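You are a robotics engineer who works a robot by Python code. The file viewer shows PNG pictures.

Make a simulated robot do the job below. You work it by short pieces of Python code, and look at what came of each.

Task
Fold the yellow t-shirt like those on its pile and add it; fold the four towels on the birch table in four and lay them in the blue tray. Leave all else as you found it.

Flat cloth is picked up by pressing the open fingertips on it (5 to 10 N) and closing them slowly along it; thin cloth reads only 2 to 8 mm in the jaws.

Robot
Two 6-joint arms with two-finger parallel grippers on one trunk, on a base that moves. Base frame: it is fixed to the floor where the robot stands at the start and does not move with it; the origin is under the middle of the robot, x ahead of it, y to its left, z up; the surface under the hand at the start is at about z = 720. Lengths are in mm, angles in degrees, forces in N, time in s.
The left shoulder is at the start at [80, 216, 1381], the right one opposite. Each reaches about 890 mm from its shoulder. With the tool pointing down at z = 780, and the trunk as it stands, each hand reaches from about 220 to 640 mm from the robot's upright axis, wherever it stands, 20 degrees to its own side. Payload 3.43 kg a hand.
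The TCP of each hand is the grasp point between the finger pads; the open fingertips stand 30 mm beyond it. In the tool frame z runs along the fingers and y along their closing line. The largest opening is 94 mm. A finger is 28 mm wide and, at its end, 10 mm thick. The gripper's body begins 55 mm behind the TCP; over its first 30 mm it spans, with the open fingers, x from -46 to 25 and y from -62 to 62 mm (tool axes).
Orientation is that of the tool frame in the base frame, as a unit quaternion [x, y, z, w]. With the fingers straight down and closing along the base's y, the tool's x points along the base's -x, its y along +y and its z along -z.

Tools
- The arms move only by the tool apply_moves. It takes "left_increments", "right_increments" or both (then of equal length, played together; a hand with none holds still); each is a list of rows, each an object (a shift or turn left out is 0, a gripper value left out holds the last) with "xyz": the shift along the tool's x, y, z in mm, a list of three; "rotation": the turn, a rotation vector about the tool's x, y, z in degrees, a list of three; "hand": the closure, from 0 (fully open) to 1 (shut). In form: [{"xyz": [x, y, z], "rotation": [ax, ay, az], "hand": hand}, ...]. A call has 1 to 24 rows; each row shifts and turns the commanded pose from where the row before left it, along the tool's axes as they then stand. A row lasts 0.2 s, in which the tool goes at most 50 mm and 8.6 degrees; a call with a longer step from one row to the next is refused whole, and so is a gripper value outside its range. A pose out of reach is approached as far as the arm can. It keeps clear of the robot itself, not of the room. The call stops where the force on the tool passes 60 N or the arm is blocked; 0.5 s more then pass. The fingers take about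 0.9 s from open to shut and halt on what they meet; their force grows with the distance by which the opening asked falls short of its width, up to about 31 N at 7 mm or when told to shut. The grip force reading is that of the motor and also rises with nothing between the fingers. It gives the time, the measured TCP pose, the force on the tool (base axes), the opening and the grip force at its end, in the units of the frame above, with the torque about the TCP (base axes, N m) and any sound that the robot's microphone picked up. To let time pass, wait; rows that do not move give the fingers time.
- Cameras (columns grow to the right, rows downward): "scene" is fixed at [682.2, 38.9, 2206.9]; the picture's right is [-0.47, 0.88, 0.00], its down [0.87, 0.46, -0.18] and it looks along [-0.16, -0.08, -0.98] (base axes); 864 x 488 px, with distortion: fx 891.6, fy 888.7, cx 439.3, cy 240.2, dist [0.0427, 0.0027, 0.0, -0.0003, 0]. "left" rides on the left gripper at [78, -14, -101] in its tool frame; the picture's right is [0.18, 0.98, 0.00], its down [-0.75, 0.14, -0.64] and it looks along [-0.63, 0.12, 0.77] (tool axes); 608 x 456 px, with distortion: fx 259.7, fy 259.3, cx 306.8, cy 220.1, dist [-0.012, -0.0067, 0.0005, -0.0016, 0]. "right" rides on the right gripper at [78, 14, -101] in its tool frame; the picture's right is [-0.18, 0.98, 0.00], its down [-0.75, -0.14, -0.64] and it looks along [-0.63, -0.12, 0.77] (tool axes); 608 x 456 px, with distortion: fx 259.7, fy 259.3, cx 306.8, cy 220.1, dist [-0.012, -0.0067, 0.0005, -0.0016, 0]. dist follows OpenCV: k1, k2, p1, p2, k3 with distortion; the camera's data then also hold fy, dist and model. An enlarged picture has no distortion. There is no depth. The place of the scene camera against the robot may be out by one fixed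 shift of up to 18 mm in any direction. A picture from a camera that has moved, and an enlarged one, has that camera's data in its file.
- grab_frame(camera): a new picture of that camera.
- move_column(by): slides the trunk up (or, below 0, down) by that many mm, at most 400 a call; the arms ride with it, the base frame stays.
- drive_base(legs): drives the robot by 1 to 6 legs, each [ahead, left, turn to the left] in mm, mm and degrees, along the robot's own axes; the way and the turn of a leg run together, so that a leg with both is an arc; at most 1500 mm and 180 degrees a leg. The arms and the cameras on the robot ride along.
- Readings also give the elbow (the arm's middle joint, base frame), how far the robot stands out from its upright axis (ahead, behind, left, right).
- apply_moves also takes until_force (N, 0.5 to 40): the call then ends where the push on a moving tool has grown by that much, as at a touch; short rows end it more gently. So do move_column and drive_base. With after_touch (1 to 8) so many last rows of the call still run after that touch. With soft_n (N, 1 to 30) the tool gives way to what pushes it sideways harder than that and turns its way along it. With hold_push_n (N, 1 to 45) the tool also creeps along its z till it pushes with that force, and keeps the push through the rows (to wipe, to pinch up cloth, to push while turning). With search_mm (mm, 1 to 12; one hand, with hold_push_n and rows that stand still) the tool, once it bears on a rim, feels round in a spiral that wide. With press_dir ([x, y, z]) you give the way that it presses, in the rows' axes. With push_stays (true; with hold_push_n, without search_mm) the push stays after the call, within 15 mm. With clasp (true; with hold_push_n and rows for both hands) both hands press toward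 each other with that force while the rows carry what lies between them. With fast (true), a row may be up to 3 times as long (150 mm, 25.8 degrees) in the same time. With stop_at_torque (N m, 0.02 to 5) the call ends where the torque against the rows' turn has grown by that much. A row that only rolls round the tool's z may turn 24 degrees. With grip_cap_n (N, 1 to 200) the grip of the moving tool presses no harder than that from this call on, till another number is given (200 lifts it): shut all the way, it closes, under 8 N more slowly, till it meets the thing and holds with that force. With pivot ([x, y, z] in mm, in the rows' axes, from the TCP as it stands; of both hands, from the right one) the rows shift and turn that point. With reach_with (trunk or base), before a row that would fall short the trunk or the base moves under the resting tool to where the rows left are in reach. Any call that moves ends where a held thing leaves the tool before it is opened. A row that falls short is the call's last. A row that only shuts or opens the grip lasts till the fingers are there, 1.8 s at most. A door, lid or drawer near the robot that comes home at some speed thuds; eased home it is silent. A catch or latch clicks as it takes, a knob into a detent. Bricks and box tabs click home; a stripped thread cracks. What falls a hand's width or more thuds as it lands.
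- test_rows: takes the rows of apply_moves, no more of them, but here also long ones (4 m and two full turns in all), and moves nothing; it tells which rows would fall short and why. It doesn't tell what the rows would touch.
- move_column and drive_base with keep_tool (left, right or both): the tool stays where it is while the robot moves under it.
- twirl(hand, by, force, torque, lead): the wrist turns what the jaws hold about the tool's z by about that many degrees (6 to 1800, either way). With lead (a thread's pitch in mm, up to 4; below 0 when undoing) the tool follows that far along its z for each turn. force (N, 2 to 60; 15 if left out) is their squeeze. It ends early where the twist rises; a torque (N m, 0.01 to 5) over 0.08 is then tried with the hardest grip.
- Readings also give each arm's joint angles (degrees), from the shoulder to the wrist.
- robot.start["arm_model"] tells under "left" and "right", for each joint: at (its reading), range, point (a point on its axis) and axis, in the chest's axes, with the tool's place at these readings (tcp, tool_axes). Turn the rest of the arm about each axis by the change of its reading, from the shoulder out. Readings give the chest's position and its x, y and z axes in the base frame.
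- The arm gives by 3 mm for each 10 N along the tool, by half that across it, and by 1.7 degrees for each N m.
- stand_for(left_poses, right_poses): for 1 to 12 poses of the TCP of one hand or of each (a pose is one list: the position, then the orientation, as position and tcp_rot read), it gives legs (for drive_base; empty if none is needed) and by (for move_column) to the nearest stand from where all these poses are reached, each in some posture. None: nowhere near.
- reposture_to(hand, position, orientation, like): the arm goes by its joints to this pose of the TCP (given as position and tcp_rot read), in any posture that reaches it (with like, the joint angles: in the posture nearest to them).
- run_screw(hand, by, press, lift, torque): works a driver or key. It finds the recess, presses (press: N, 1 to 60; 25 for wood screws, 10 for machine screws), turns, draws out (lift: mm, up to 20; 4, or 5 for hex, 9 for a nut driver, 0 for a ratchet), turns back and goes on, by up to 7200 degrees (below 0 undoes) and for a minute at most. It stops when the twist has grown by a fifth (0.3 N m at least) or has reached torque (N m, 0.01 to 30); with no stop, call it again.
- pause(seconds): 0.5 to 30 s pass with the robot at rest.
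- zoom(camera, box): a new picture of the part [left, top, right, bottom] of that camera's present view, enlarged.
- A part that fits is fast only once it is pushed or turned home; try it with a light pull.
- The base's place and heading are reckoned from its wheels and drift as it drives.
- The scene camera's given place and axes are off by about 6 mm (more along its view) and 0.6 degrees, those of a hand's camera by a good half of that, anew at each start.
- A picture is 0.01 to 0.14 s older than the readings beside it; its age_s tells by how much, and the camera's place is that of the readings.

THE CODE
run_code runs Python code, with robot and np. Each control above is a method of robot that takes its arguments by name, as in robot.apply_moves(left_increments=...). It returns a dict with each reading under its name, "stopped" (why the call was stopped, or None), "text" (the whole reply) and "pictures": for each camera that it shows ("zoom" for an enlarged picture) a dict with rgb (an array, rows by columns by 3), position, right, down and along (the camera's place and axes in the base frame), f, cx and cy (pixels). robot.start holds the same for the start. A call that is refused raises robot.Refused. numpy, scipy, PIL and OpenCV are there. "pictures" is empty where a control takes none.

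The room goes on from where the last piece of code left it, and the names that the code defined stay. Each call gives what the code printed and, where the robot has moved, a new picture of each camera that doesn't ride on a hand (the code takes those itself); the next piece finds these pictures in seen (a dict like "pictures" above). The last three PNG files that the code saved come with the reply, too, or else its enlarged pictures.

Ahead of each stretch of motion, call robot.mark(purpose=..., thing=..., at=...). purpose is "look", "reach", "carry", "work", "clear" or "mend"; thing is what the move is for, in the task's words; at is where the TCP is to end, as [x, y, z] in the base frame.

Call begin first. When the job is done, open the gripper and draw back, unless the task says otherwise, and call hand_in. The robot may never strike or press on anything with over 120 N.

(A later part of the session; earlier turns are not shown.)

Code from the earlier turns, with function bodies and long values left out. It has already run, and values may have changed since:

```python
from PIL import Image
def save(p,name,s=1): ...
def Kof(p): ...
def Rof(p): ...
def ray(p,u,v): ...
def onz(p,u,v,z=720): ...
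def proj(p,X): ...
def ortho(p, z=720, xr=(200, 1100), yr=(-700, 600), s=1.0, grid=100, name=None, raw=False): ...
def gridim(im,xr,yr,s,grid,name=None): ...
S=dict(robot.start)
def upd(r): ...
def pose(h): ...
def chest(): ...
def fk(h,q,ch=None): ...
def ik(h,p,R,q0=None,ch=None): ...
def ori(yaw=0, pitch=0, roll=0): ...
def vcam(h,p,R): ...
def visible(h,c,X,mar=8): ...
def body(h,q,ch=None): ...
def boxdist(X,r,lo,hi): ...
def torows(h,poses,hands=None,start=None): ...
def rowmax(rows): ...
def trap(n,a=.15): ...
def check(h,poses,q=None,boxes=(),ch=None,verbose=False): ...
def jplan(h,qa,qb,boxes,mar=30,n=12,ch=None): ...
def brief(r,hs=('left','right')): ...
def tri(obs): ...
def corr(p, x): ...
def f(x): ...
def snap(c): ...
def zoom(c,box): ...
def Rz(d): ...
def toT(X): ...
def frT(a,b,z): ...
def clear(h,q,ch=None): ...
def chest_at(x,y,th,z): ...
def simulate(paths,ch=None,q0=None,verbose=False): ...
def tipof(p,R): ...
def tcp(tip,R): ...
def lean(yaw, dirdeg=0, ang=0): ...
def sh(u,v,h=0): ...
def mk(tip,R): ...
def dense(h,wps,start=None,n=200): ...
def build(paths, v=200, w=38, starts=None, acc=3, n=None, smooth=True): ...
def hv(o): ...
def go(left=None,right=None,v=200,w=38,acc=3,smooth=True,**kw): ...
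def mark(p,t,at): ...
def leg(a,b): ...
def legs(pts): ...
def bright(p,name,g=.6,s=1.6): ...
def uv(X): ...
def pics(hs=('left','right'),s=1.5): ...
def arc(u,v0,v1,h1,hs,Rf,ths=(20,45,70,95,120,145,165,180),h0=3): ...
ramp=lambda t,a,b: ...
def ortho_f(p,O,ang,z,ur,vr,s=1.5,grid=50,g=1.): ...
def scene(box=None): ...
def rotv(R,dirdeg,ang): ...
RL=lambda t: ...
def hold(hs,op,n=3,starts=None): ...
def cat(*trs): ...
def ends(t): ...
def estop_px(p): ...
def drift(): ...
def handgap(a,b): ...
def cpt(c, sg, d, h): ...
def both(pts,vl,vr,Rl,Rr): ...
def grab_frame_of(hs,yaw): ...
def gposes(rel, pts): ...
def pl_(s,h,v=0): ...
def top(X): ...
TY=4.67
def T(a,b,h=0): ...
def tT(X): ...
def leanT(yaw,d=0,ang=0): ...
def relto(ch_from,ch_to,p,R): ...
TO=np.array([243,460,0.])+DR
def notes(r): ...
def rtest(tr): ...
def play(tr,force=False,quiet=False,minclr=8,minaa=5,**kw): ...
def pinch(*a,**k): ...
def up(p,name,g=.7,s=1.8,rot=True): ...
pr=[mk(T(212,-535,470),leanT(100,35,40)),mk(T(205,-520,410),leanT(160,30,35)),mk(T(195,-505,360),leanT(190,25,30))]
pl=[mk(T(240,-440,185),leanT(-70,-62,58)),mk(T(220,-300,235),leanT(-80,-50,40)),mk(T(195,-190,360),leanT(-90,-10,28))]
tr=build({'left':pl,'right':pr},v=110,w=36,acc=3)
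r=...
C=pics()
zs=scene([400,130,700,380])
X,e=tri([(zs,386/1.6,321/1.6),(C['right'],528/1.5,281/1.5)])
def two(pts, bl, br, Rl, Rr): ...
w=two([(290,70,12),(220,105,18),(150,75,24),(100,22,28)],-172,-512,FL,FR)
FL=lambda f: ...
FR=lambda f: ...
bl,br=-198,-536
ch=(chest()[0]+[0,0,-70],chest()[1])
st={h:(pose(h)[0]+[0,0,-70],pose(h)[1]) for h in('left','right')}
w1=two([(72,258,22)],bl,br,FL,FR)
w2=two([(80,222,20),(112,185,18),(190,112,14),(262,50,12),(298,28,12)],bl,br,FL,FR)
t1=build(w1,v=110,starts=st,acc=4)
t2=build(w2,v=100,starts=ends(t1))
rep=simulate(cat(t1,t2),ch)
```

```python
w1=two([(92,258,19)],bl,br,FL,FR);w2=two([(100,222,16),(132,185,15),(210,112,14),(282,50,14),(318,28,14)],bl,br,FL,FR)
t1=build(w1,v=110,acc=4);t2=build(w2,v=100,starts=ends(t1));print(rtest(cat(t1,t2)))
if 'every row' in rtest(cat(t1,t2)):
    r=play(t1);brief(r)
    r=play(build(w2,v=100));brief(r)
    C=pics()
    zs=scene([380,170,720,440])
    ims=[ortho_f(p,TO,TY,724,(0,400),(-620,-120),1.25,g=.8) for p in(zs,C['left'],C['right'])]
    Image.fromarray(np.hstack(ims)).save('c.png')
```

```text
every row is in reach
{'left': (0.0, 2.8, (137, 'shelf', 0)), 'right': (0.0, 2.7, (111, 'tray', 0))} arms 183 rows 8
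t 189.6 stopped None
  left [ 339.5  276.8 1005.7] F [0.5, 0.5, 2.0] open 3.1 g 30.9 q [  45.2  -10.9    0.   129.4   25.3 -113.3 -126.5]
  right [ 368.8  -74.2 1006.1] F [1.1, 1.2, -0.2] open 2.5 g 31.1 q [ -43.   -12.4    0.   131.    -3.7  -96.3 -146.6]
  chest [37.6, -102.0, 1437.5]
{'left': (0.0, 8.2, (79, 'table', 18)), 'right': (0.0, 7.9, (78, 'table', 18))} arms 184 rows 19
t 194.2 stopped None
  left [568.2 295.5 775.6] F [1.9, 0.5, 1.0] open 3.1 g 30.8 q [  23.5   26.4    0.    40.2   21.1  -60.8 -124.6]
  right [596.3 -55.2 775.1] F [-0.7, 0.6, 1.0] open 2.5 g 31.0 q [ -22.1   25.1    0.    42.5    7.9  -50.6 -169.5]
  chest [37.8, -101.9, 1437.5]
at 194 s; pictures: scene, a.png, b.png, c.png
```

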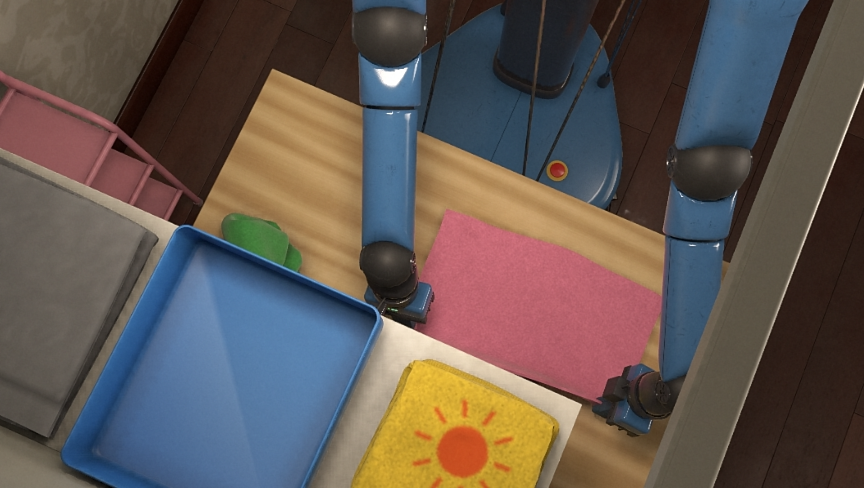

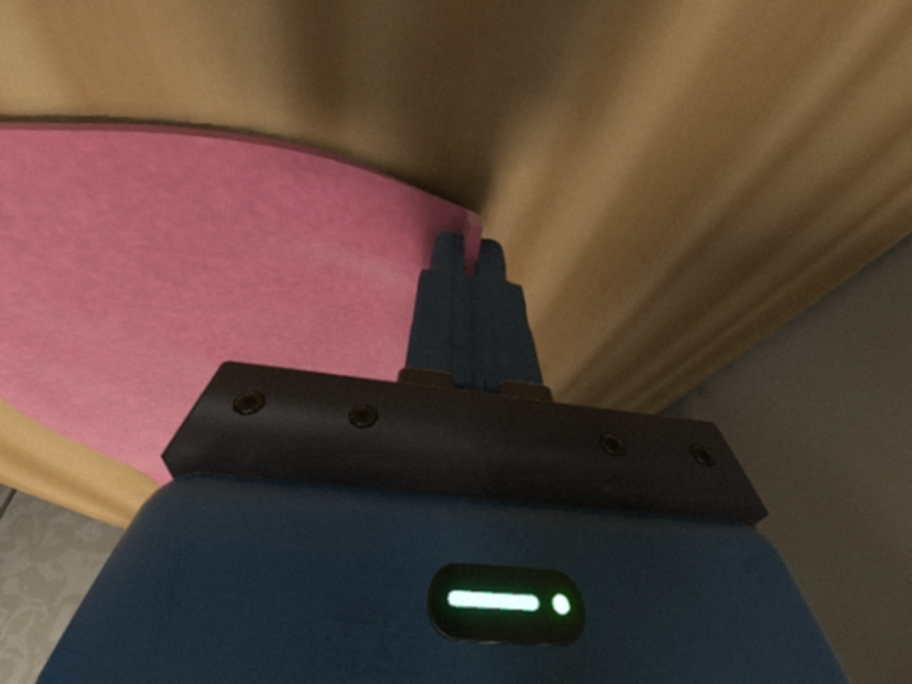

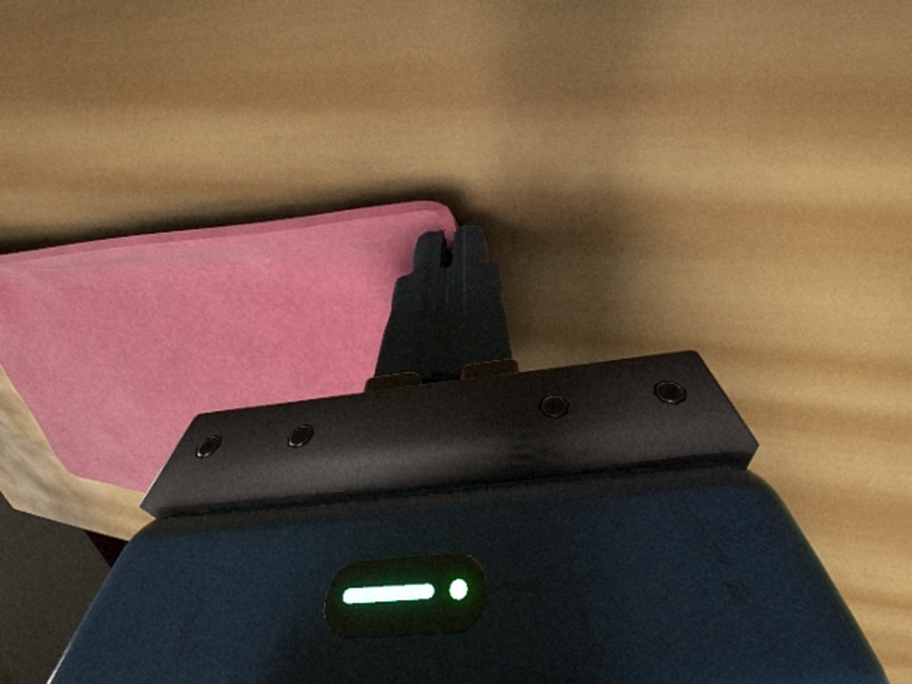

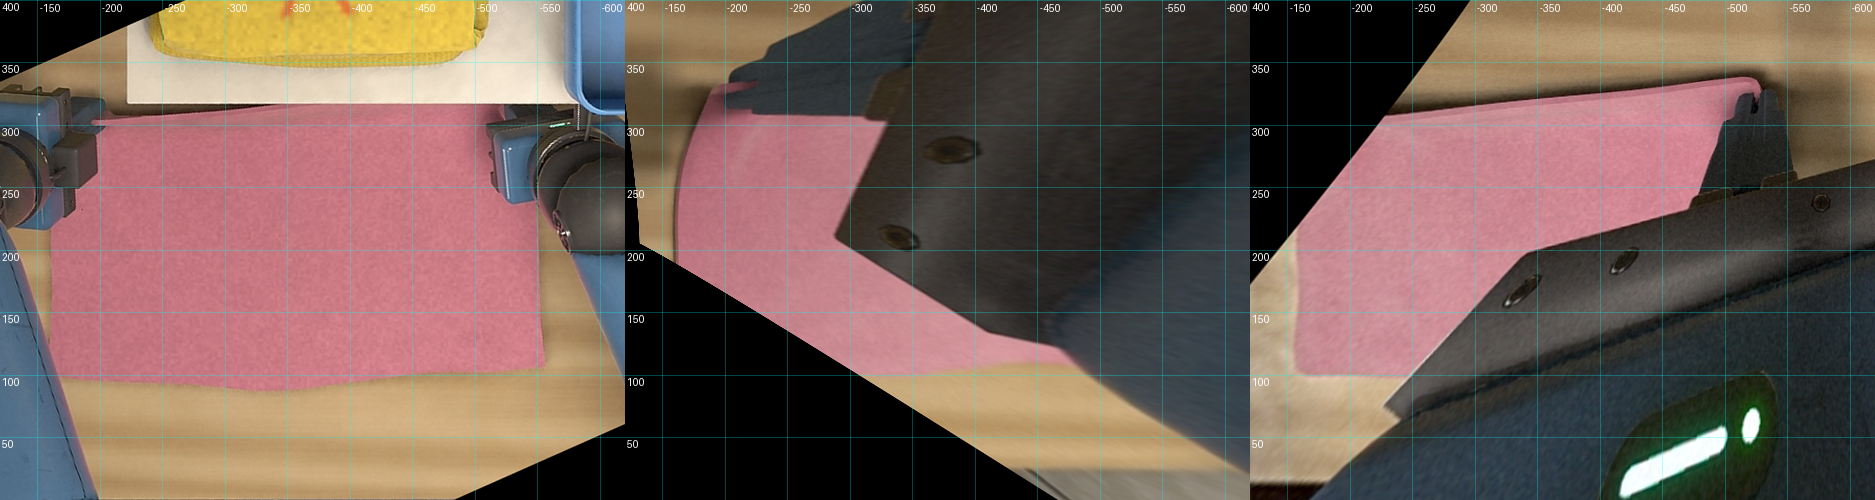

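```python
def two(pts,bl,br,Rl,Rr,dl=0,dr=0):
    return {'left':[mk(T(p[0]+dl,bl,p[1]),Rl(p[2])) for p in pts],'right':[mk(T(p[0]+dr,br,p[1]),Rr(p[2])) for p in pts]}
w=two([(300,68,14),(255,102,15),(200,100,18),(152,66,22),(126,20,26)],-194,-534,FL,FR)
mark('work','pink towel',w['left'][-1][0])
r=go(**w,v=100);brief(r)
def view(ar=(0,400),br_=(-620,-120),z=728,s=1.25,box=[380,170,720,440]):
    global C,zs
    C=pics();zs=scene(box)
    ims=[ortho_f(p,TO,TY,z,ar,br_,s,g=.8) for p in(zs,C['left'],C['right'])]
    Image.fromarray(np.hstack(ims)).save('c.png')
view()
```

```text
{'left': (0.0, 8.0, (54, 'table', 15)), 'right': (0.0, 7.8, (57, 'table', 15))} arms 235 rows 16
t 197.8 stopped None
  left [371.  282.8 766.9] F [2.3, 0.7, 2.5] open 3.1 g 30.6 q [  44.2   -9.     0.    82.1   30.4  -67.2 -147.8]
  right [398.9 -68.7 766.9] F [-0.2, 0.1, 2.2] open 2.5 g 30.9 q [ -42.2  -10.5    0.    83.7  -10.3  -46.3 -141.4]
  chest [37.8, -102.0, 1437.6]
at 198 s; pictures: scene, a.png, b.png, c.png
```

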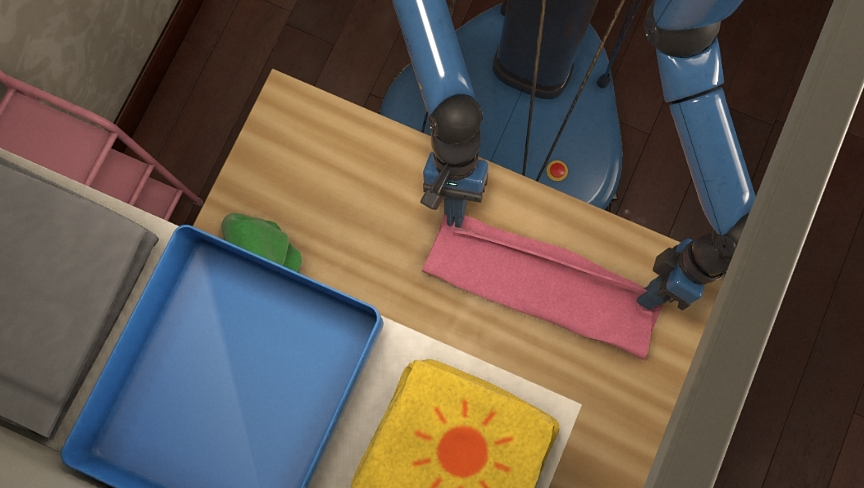

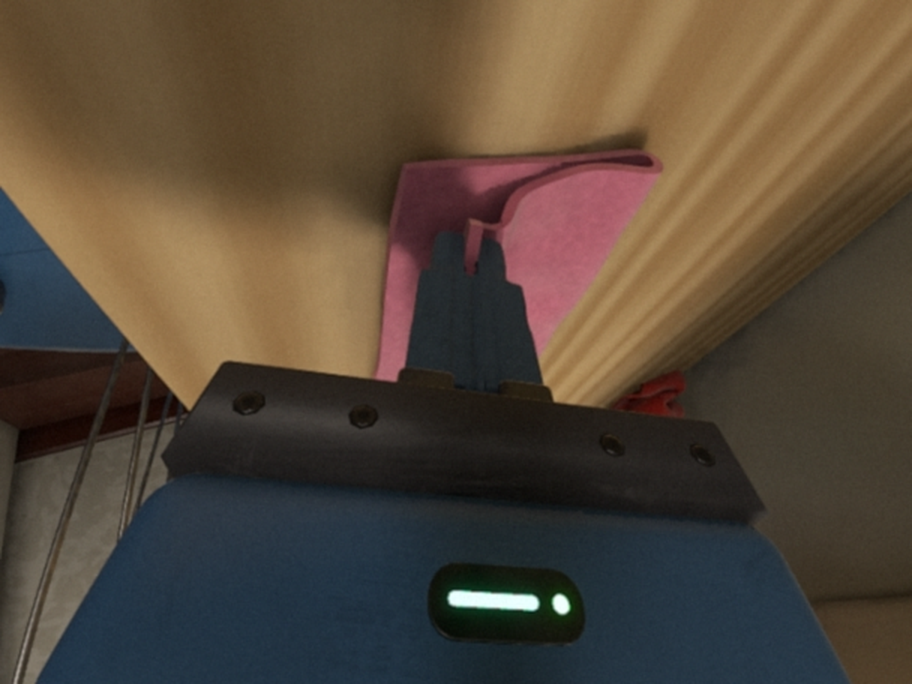

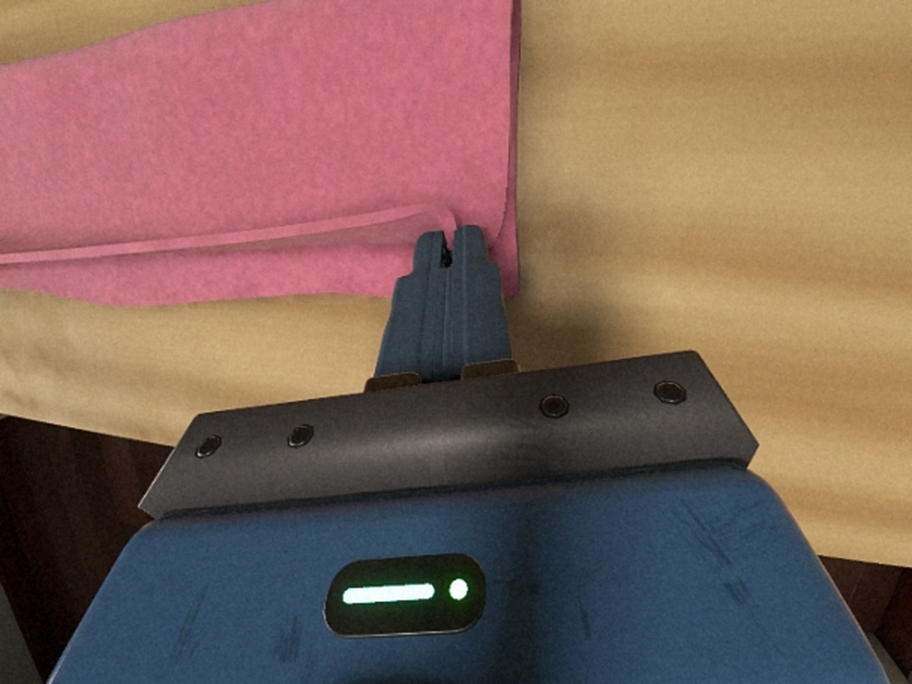

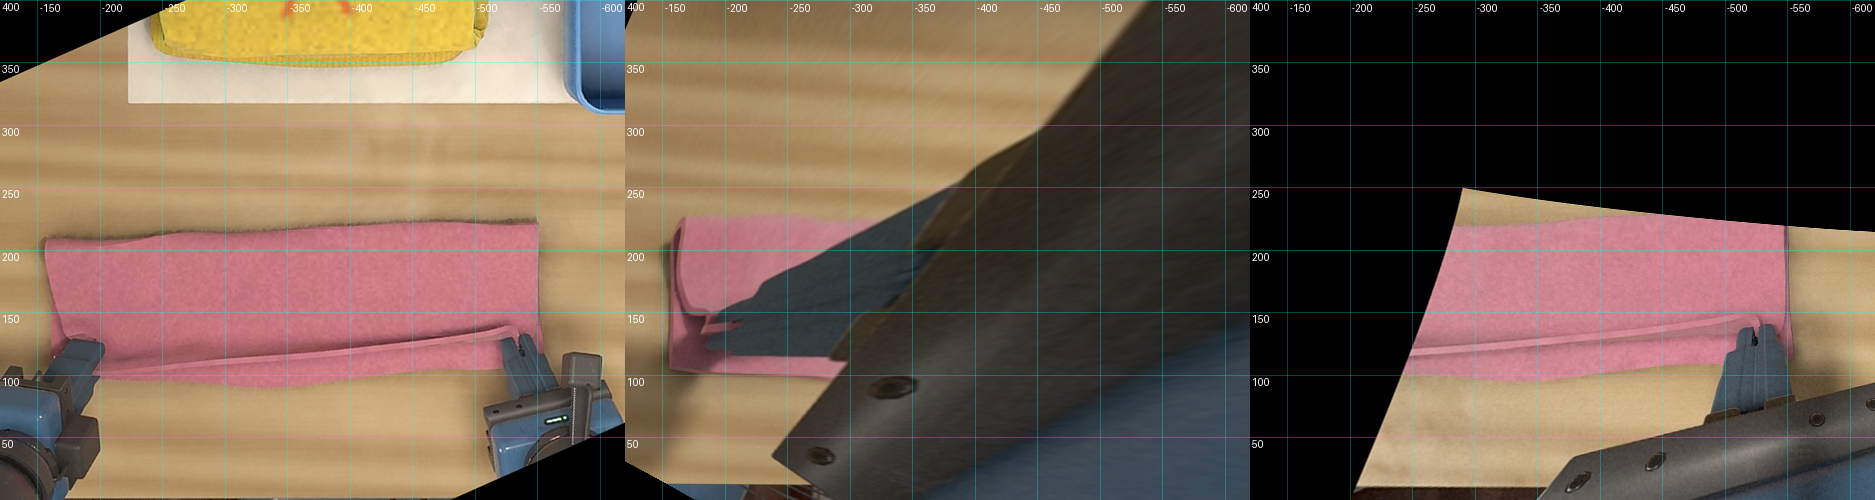

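```python
mark('clear','pink towel',T(100,-450,120))
t1={'left':[mk(T(a,-194,h),FL(26))+(o,) for a,h,o in((126,19,12),(123,18,20),(119,18,20),(117,18,20))],'right':[mk(T(a,-534,h),FR(26))+(o,) for a,h,o in((126,19,12),(126,18,20),(126,18,20),(124,18,20))]}
t2=build({'left':[mk(T(96,-192,22),FL(24)),mk(T(90,-170,65),FL(18))],'right':[mk(T(98,-536,22),FR(24)),mk(T(90,-530,65),FR(18))]},v=80,starts=ends(t1),acc=2)
r=play(cat(t1,t2));brief(r)
Rm=leanT(0,0,20)
mark('reach','pink towel',T(160,-355,40))
w={'left':[mk(T(110,-130,110),leanT(-90,-70,22)),mk(T(150,-90,150),leanT(-90,-70,25))],'right':[mk(T(120,-470,95),leanT(93,20,20))+(70,),mk(T(160,-360,90),Rm)+(70,)]}
r=go(**w,v=150,w=42);brief(r)
view()
```

```text
{'left': (0.0, 3.7, (52, 'table', 3)), 'right': (0.0, 4.0, (55, 'table', 1))} arms 214 rows 11
t 200.5 stopped None
  left [335.9 304.6 812.7] F [0.6, 1.8, 1.0] open 19.9 g 0.0 q [  49.1   -9.8    0.    93.4   23.   -83.3 -144. ]
  right [365.9 -68.6 812.1] F [0.1, -0.3, 0.4] open 20.4 g 0.2 q [ -44.   -13.9    0.    97.1   -4.2  -61.8 -142.8]
  chest [37.9, -101.9, 1437.5]
{'left': (0.0, 1.7, (112, 'table', 0)), 'right': (0.0, 9.3, (110, 'table', 0))} arms 114 rows 25
Traceback (most recent call last):
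  File "code69", line 9, in <module>
    r=go(**w,v=150,w=42);brief(r)
  File "code16", line 45, in go
    return play(build(paths,v,w,acc=acc,smooth=smooth),**kw)
  File "code56", line 11, in play
    if not force and (any(r['err']>4 or r['clr'][0]<minclr or r['dq']>22 for r in rep.values()) or aa<minaa or 'every row' not in txt): raise Exception('path check failed: '+txt)
                                                                                                                                        ^^^^^^^^^^^^^^^^^^^^^^^^^^^^^^^^^^^^^^^^^^
Exception: path check failed: right hand would fall short: row 21, 22, 23, 24 (row 21: the arm would meet the robot's body; short by 7.0 mm and 4.0 degrees; no clear posture reaches the last pose from here; it does with the base 0.0 mm ahead and 100.0 to the left; it does with the tool turned by [9.0, 11.0, 4.0] degrees about the base axes; with reach_with the robot looks for a place from which the rows are in reach)
at 200 s; pictures: scene
```

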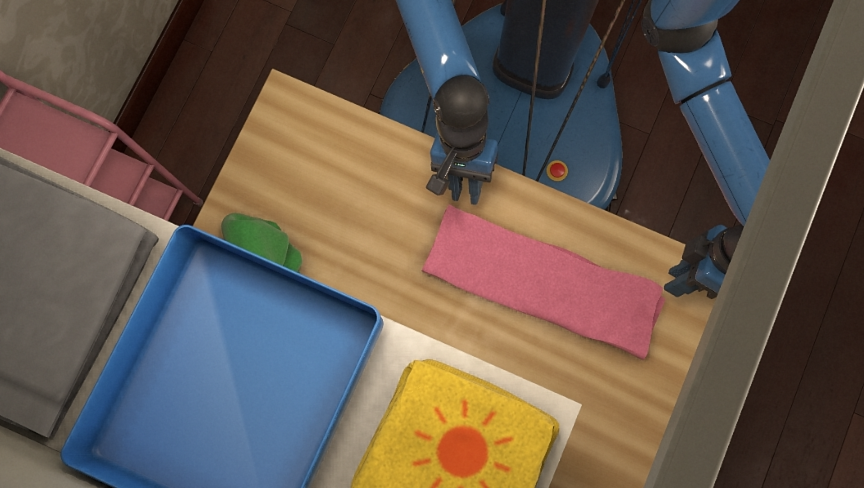

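```python
C={h:snap(h) for h in('left','right')};zs=scene([400,180,690,380])
Image.fromarray(ortho_f(zs,TO,TY,728,(50,270),(-600,-110),3,g=.8)).save('a.png')
save(C['left'],'b.png',1.5);save(C['right'],'c.png',1.5)
for ang,d in((0,0),(10,0),(15,0),(20,0)):
  for yaw in(0,):
    for b in(-355,-400,-450):
        tr={'right':[mk(T(120,-470,95),leanT(93,20,20)),mk(T(160,b,60),leanT(yaw,d,ang)),mk(T(160,b,10),leanT(yaw,d,ang))]}
        print(ang,b,rtest(tr)[:150])
```

```text
0 -355 right hand would fall short: row 3 (row 3: the arm is stretched; short by 32.0 mm and 0.0 degrees; the last pose is in reach with the trunk moved by -
0 -400 every row is in reach
0 -450 every row is in reach
10 -355 right hand would fall short: row 3 (row 3: the arm is stretched; short by 7.0 mm and 0.0 degrees; the last pose is in reach with the trunk moved by -1
10 -400 every row is in reach
10 -450 every row is in reach
15 -355 every row is in reach
15 -400 every row is in reach
15 -450 every row is in reach
20 -355 right hand would fall short: row 2, 3 (row 2: the arm would meet the robot's body; short by 37.0 mm and 27.0 degrees; no clear posture reaches the las
20 -400 every row is in reach
20 -450 every row is in reach
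at 200 s; pictures: scene, a.png, b.png, c.png
```

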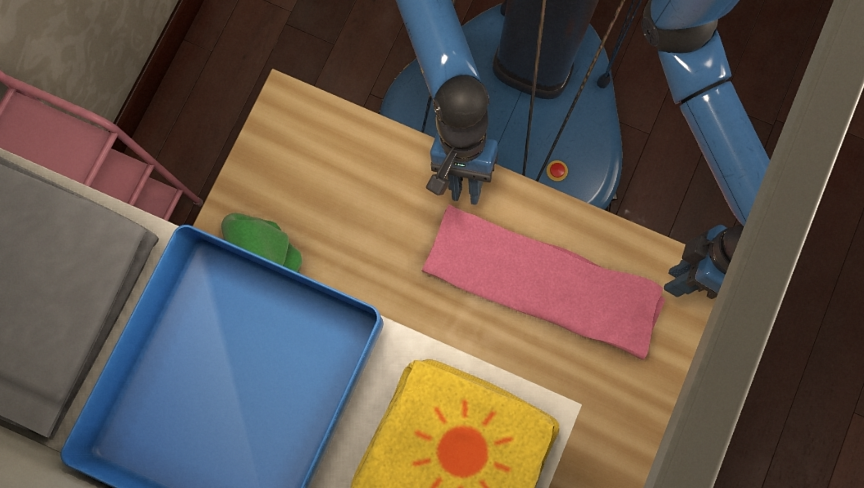

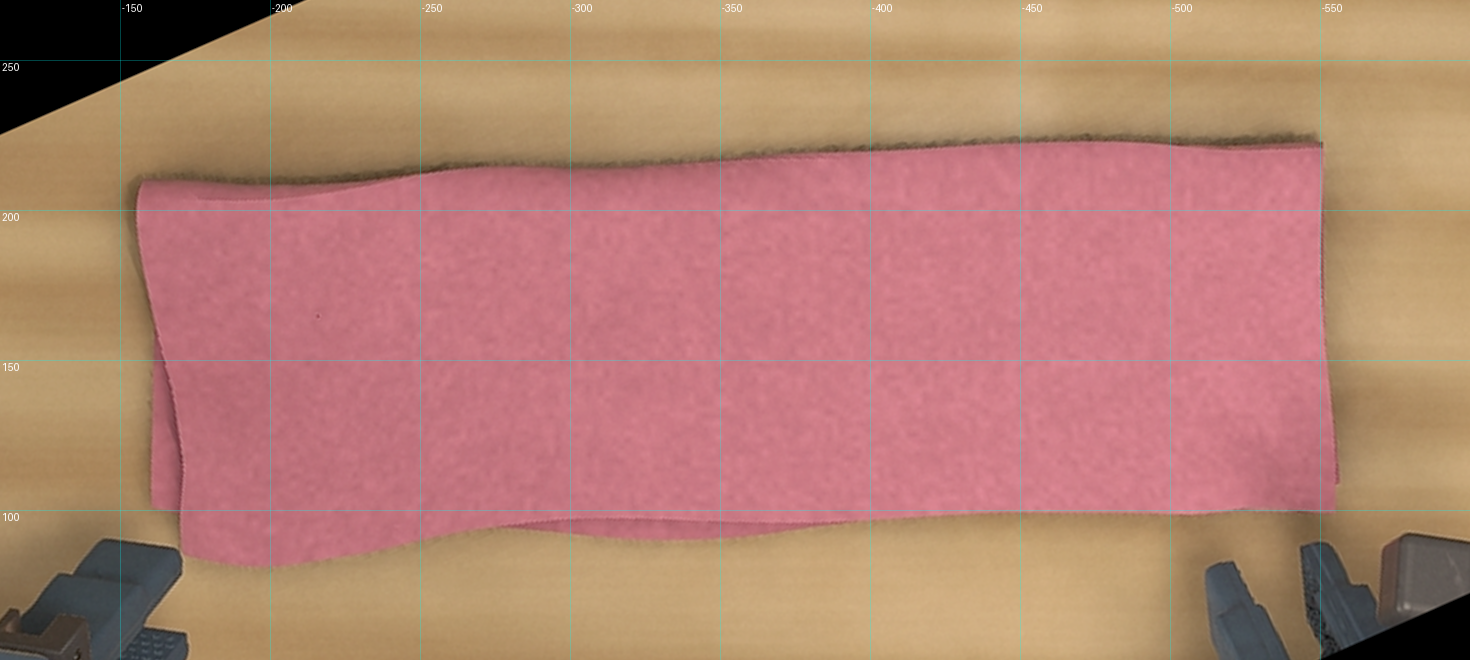

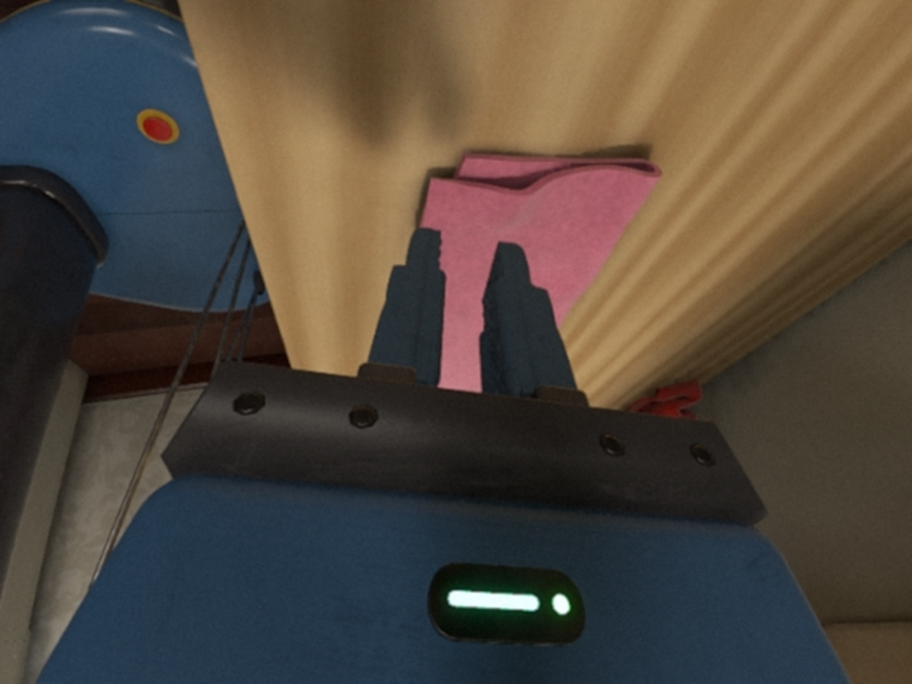

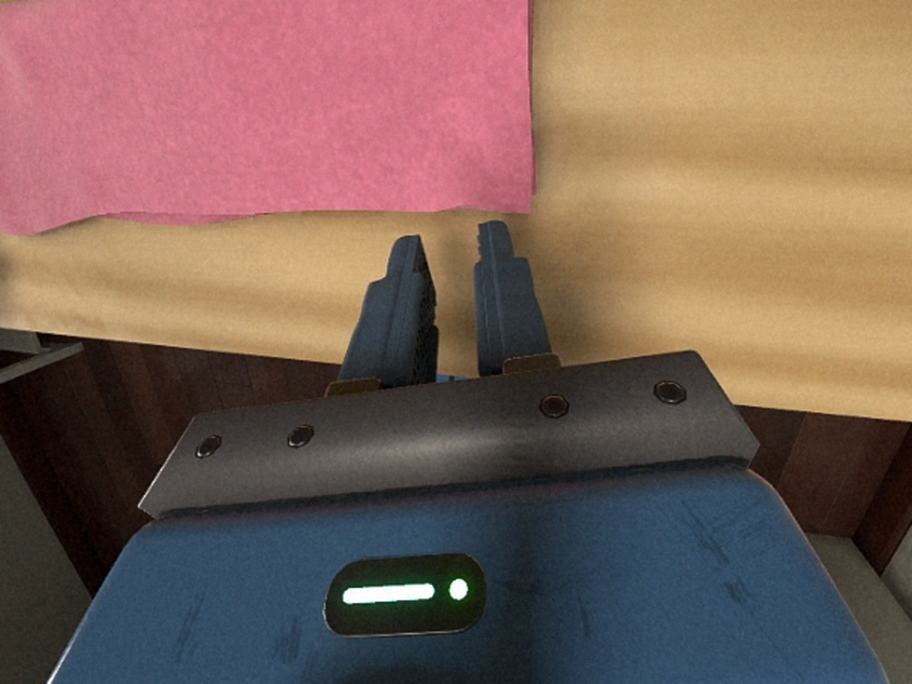

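```python
Rm=leanT(2,2,14.5)
w={'left':[mk(T(110,-130,110),leanT(-90,-70,22)),mk(T(140,-100,135),leanT(-90,-70,25)),mk(T(150,-90,140),leanT(-90,-70,25))],'right':[mk(T(125,-470,85),leanT(93,20,18))+(66,),mk(T(160,-365,45),Rm)+(66,),mk(T(161,-356,16),Rm)+(66,)]}
tr=build(w,v=150,w=42);print(simulate(tr));print(rtest({'right':tr['right']+[mk(T(162,-356,6),Rm)]}))
r=play(tr);brief(r)
C=pics(['right'])
```

```text
({'left': {'err': np.float64(0.0), 'dq': np.float64(1.8), 'clr': (112, 'table', 0)}, 'right': {'err': np.float64(0.0), 'dq': np.float64(10.9), 'clr': (84, 'table', 25)}}, 141, {'left': array([  49.4,   13.1,    0. ,   79.9,   22.4, -104.7, -135.7]), 'right': array([-56. ,  33. ,   0. ,  27.1, -14.8, -52.3,  62.1])})
right hand would fall short: row 24 (row 24: the arm is stretched; short by 3.0 mm and 0.0 degrees; the last pose is in reach with the trunk moved by -100.0 mm; with reach_with the robot looks for a place from which the rows are in reach)
{'left': (0.0, 1.8, (112, 'table', 0)), 'right': (0.0, 10.9, (84, 'table', 25))} arms 141 rows 26
t 206.7 stopped None
  left [394.3 393.8 886.8] F [-0.8, 0.6, 1.7] open 19.9 g 0.1 q [  49.4   13.1    0.    80.    22.5 -104.8 -135.8]
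  right [424.4 117.3 764.4] F [0.8, 0.5, 2.1] open 66.1 g 0.1 q [-56.   33.1   0.   26.8 -14.8 -52.4  62.3]
  chest [38.0, -101.5, 1437.5]
at 207 s; pictures: scene, a.png
```

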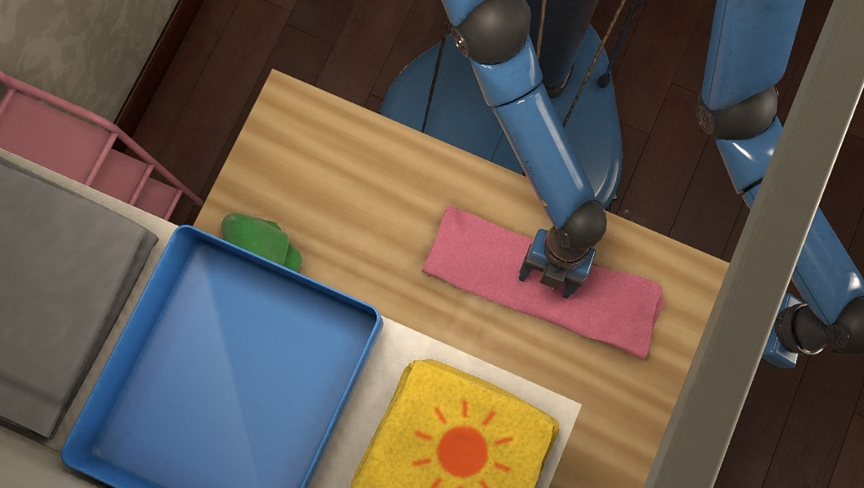

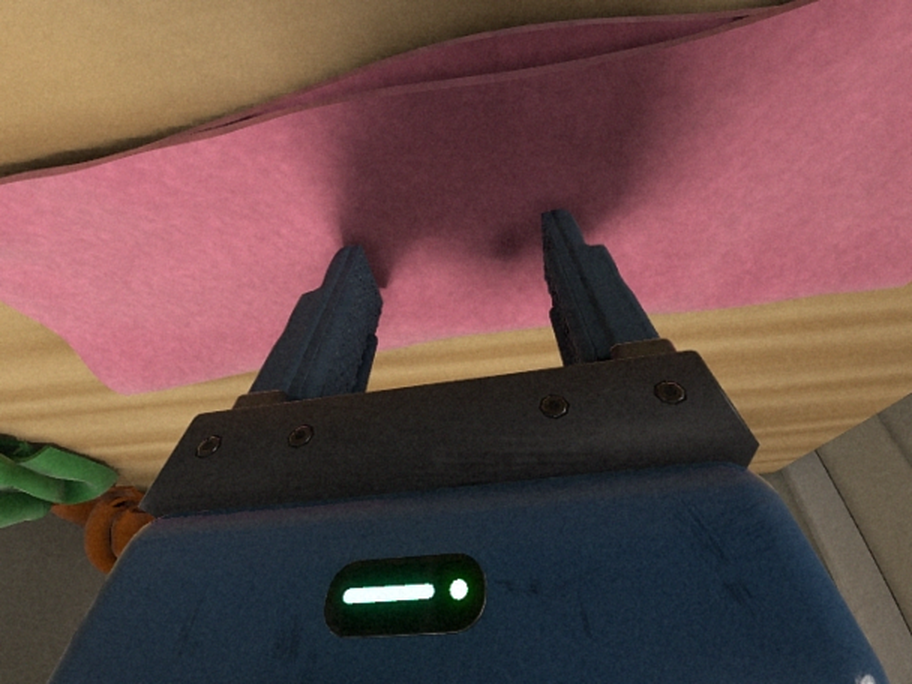

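```python
r=upd(robot.move_column(by=-6,until_force=8));brief(r,['right'])
r=pinch({'right':None},pre=3,steps=9,force=8);brief(r,['right'])
print(tT(tipof(*pose('right'))))
C=pics(['right']);zs=scene([400,180,690,380]);up(zs,'b.png',s=1.5)
```

```text
t 207.8 stopped None
  right [424.5 117.5 759.4] F [-0.1, -1.1, 4.4] open 66.1 g 0.1 q [-55.9  33.2   0.   26.7 -14.7 -52.4  62.2]
  chest [37.6, -102.0, 1431.8]
t 211.1 stopped None
  right [425.9 118.8 758.9] F [-0.9, -1.4, 7.6] open 9.0 g 31.4 q [-55.9  33.8   0.   25.5 -14.9 -51.3  62.5]
  chest [37.3, -102.3, 1431.8]
[ 162.6 -354.6    9.9]
at 211 s; pictures: scene, a.png, b.png
```

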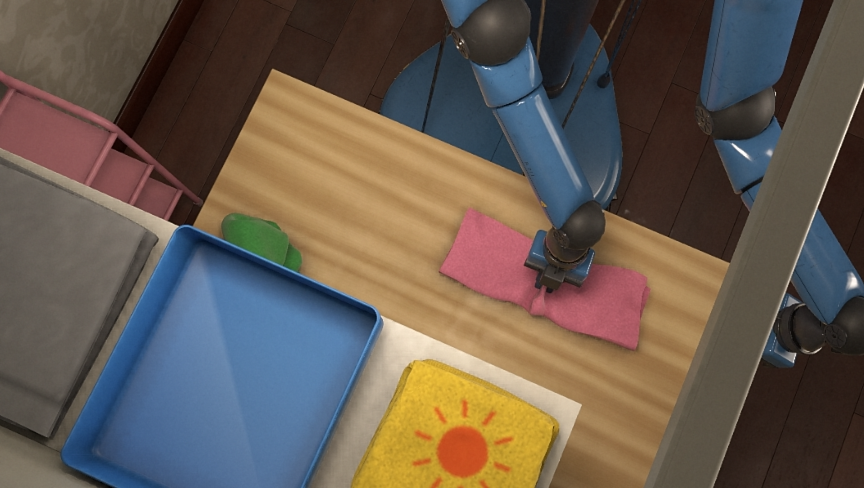

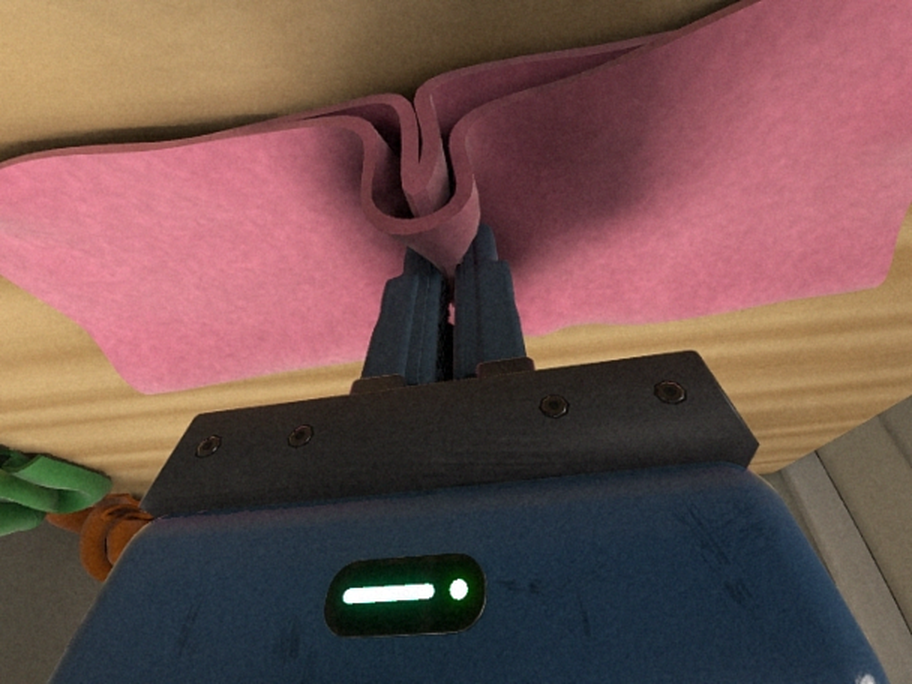

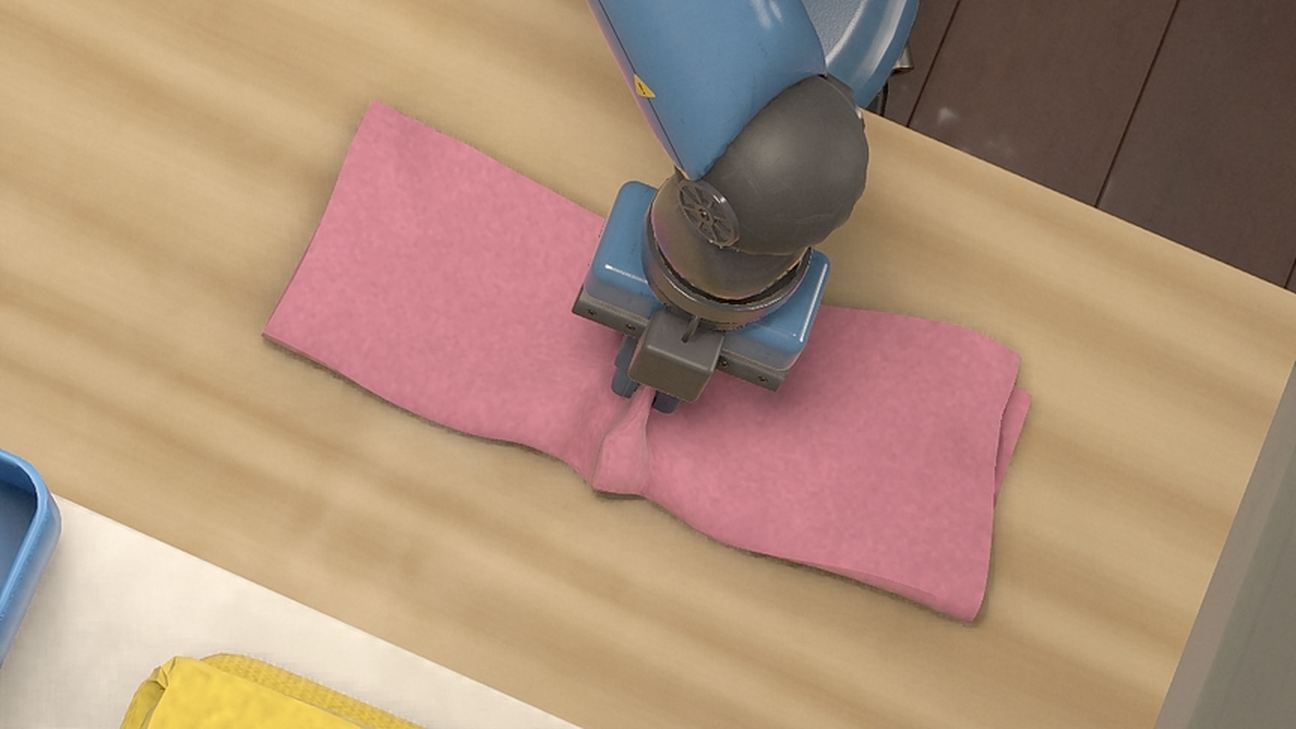

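```python
def carryR(psi,bend,inpl): # fold line turned by psi from the table's depth axis; bend: forward tip about the table's long axis
    return rotv(leanT(psi,psi,inpl),TY,bend)
def Z(a,b,z): return frT(a,b,z)
mark('carry','pink towel',Z(555,-745,1165))
r=upd(robot.move_column(by=77));brief(r,['right'])
w=[mk(T(175,-400,200),carryR(10,0,14.5)),mk(T(215,-500,330),carryR(50,18,14.5)),mk(T(262,-550,520),carryR(88,45,14.5)),mk(T(288,-560,640),carryR(88,58,14.5)),mk(T(370,-570,668),carryR(80,48,14.5)),mk(T(480,-585,668),carryR(35,20,14.5)),mk(T(555,-590,660),carryR(0,0,20))]
tr=build({'right':w},v=160,w=36,acc=4);print(simulate(tr,verbose=False),rtest(tr))
t1={'right':tr['right'][:7]}
```

```text
t 212.6 stopped None
  right [425.5 117.4 833. ] F [-1.0, -0.1, -0.1] open 9.0 g 31.2 q [-55.8  33.8   0.   24.8 -15.  -50.7  62.6]
  chest [38.1, -101.2, 1509.0]
({'right': {'err': np.float64(0.0), 'dq': np.float64(10.9), 'clr': (68, 'wall', 38)}}, 150, {'left': array([  49.5,   13.1,    0. ,   79.7,   22.4, -104.6, -135.9]), 'right': array([-14.8,  82.3,   0. ,  33.2,  -5. , -96.1,  13.3])}) every row is in reach
at 213 s; pictures: scene
```

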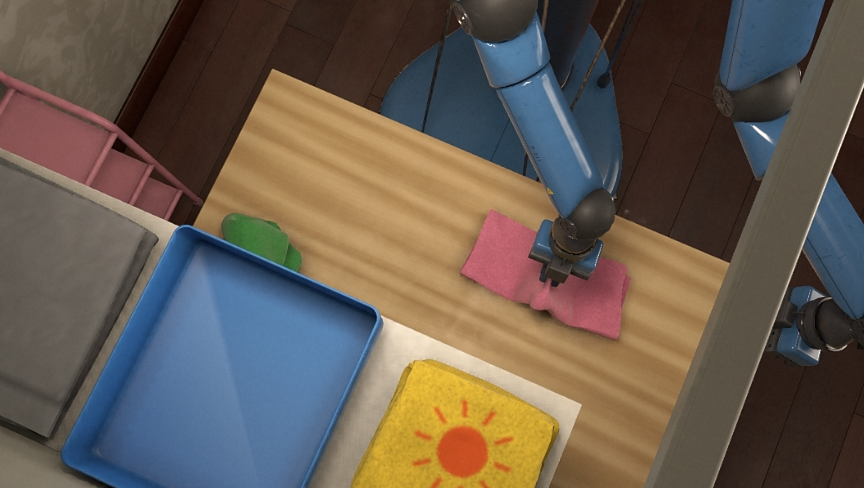

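```python
w=[mk(T(168,-365,180),carryR(4,0,14.5)),mk(T(205,-470,320),carryR(40,14,14.5))]
r=go(right=w,v=130,w=36,acc=4);brief(r,['right'])
C=pics();zs=scene([380,130,650,360]);up(zs,'c.png',s=1.5)
```

```text
{'right': (0.0, 8.9, (103, 'shelf', 13))} arms 136 rows 14
t 216.0 stopped None
  right [ 472.4    3.3 1067.1] F [-0.9, 0.4, 0.8] open 8.7 g 32.0 q [-42.7   5.3   0.  109.4  -9.8 -89.6  -0.7]
  chest [38.0, -101.8, 1509.0]
at 217 s; pictures: scene, a.png, b.png, c.png
```

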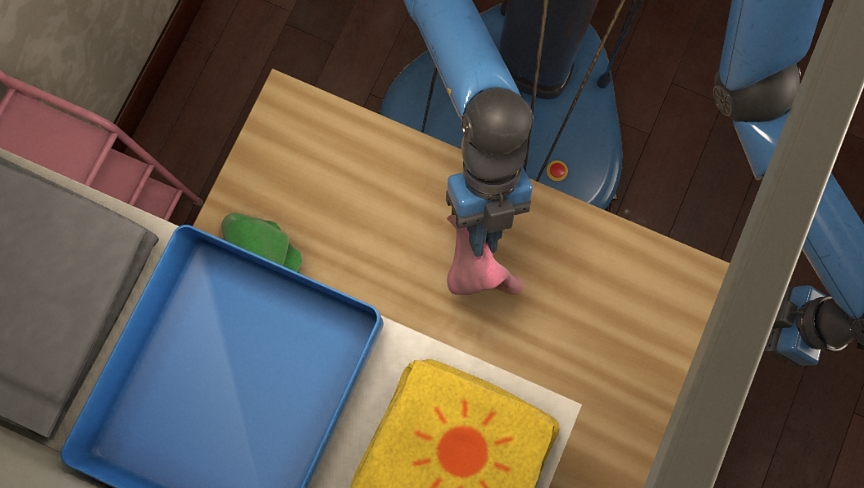

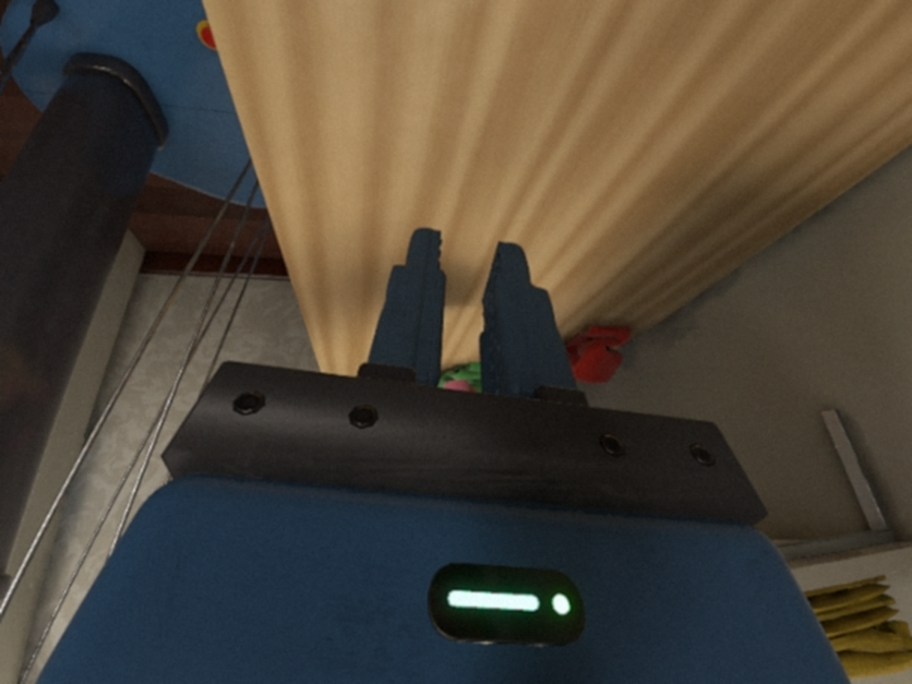

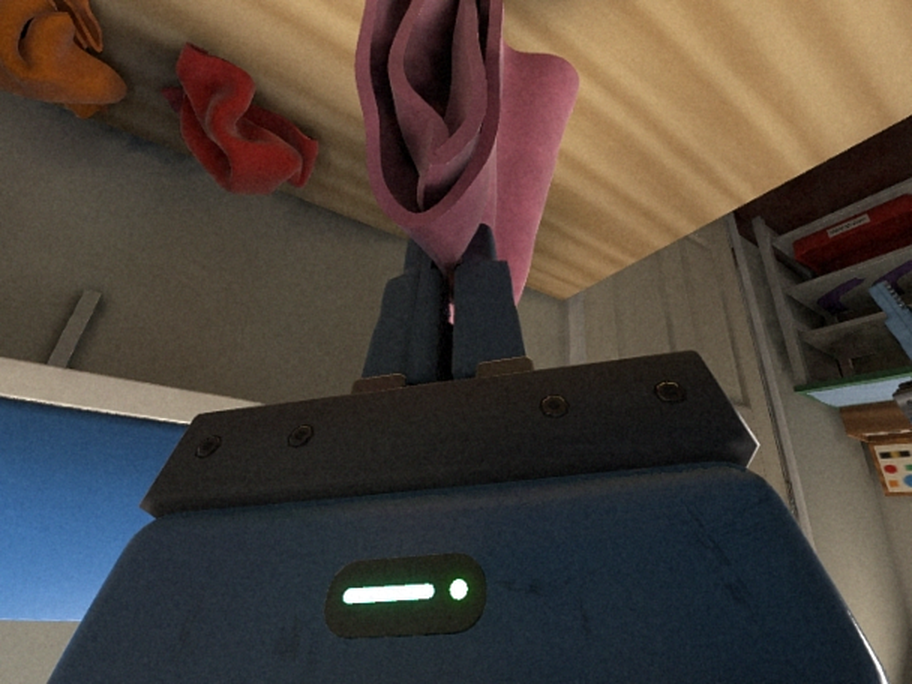

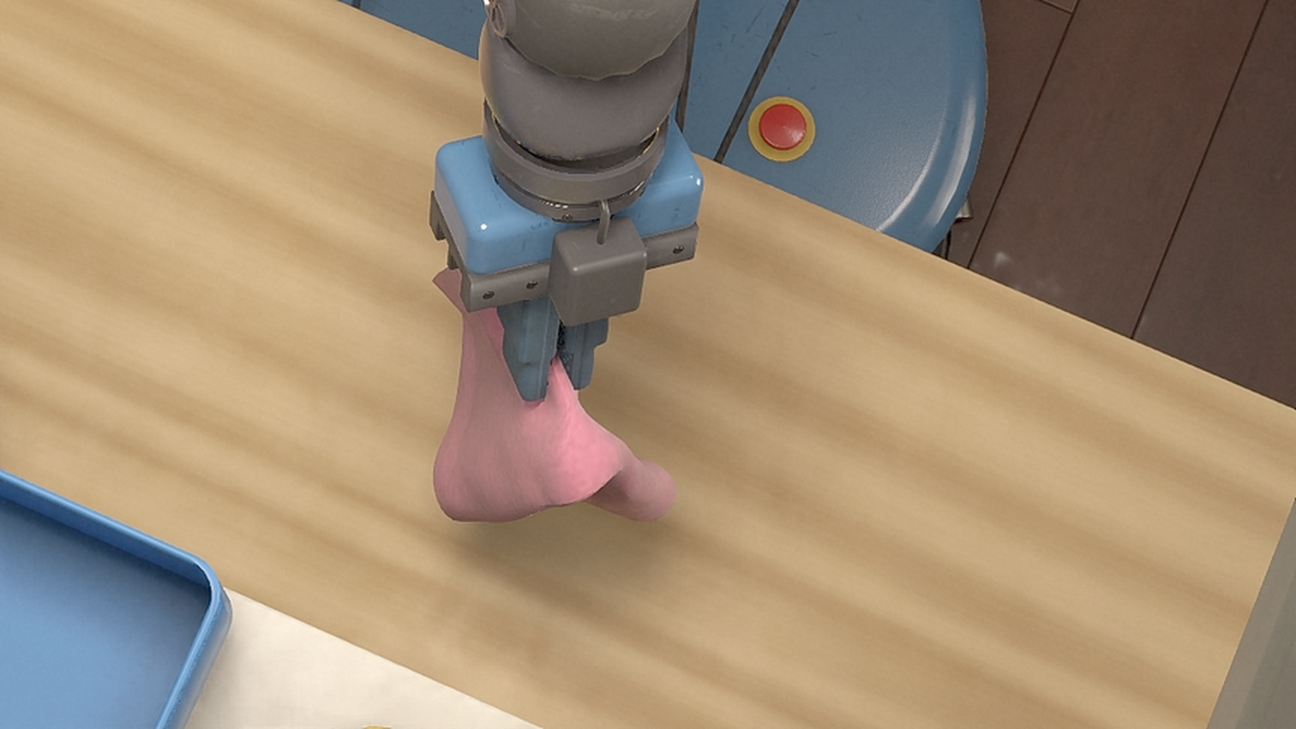

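```python
zs=scene([435,205,545,310]);up(zs,'a.png',s=1.6)
zr=zoom('right',[220,0,420,190]);up(zr,'b.png',s=1.8)
zl=zoom('left',[260,210,350,280]);up(zl,'c.png',s=1.2)
```

```text
at 217 s; pictures: a.png, b.png, c.png
```

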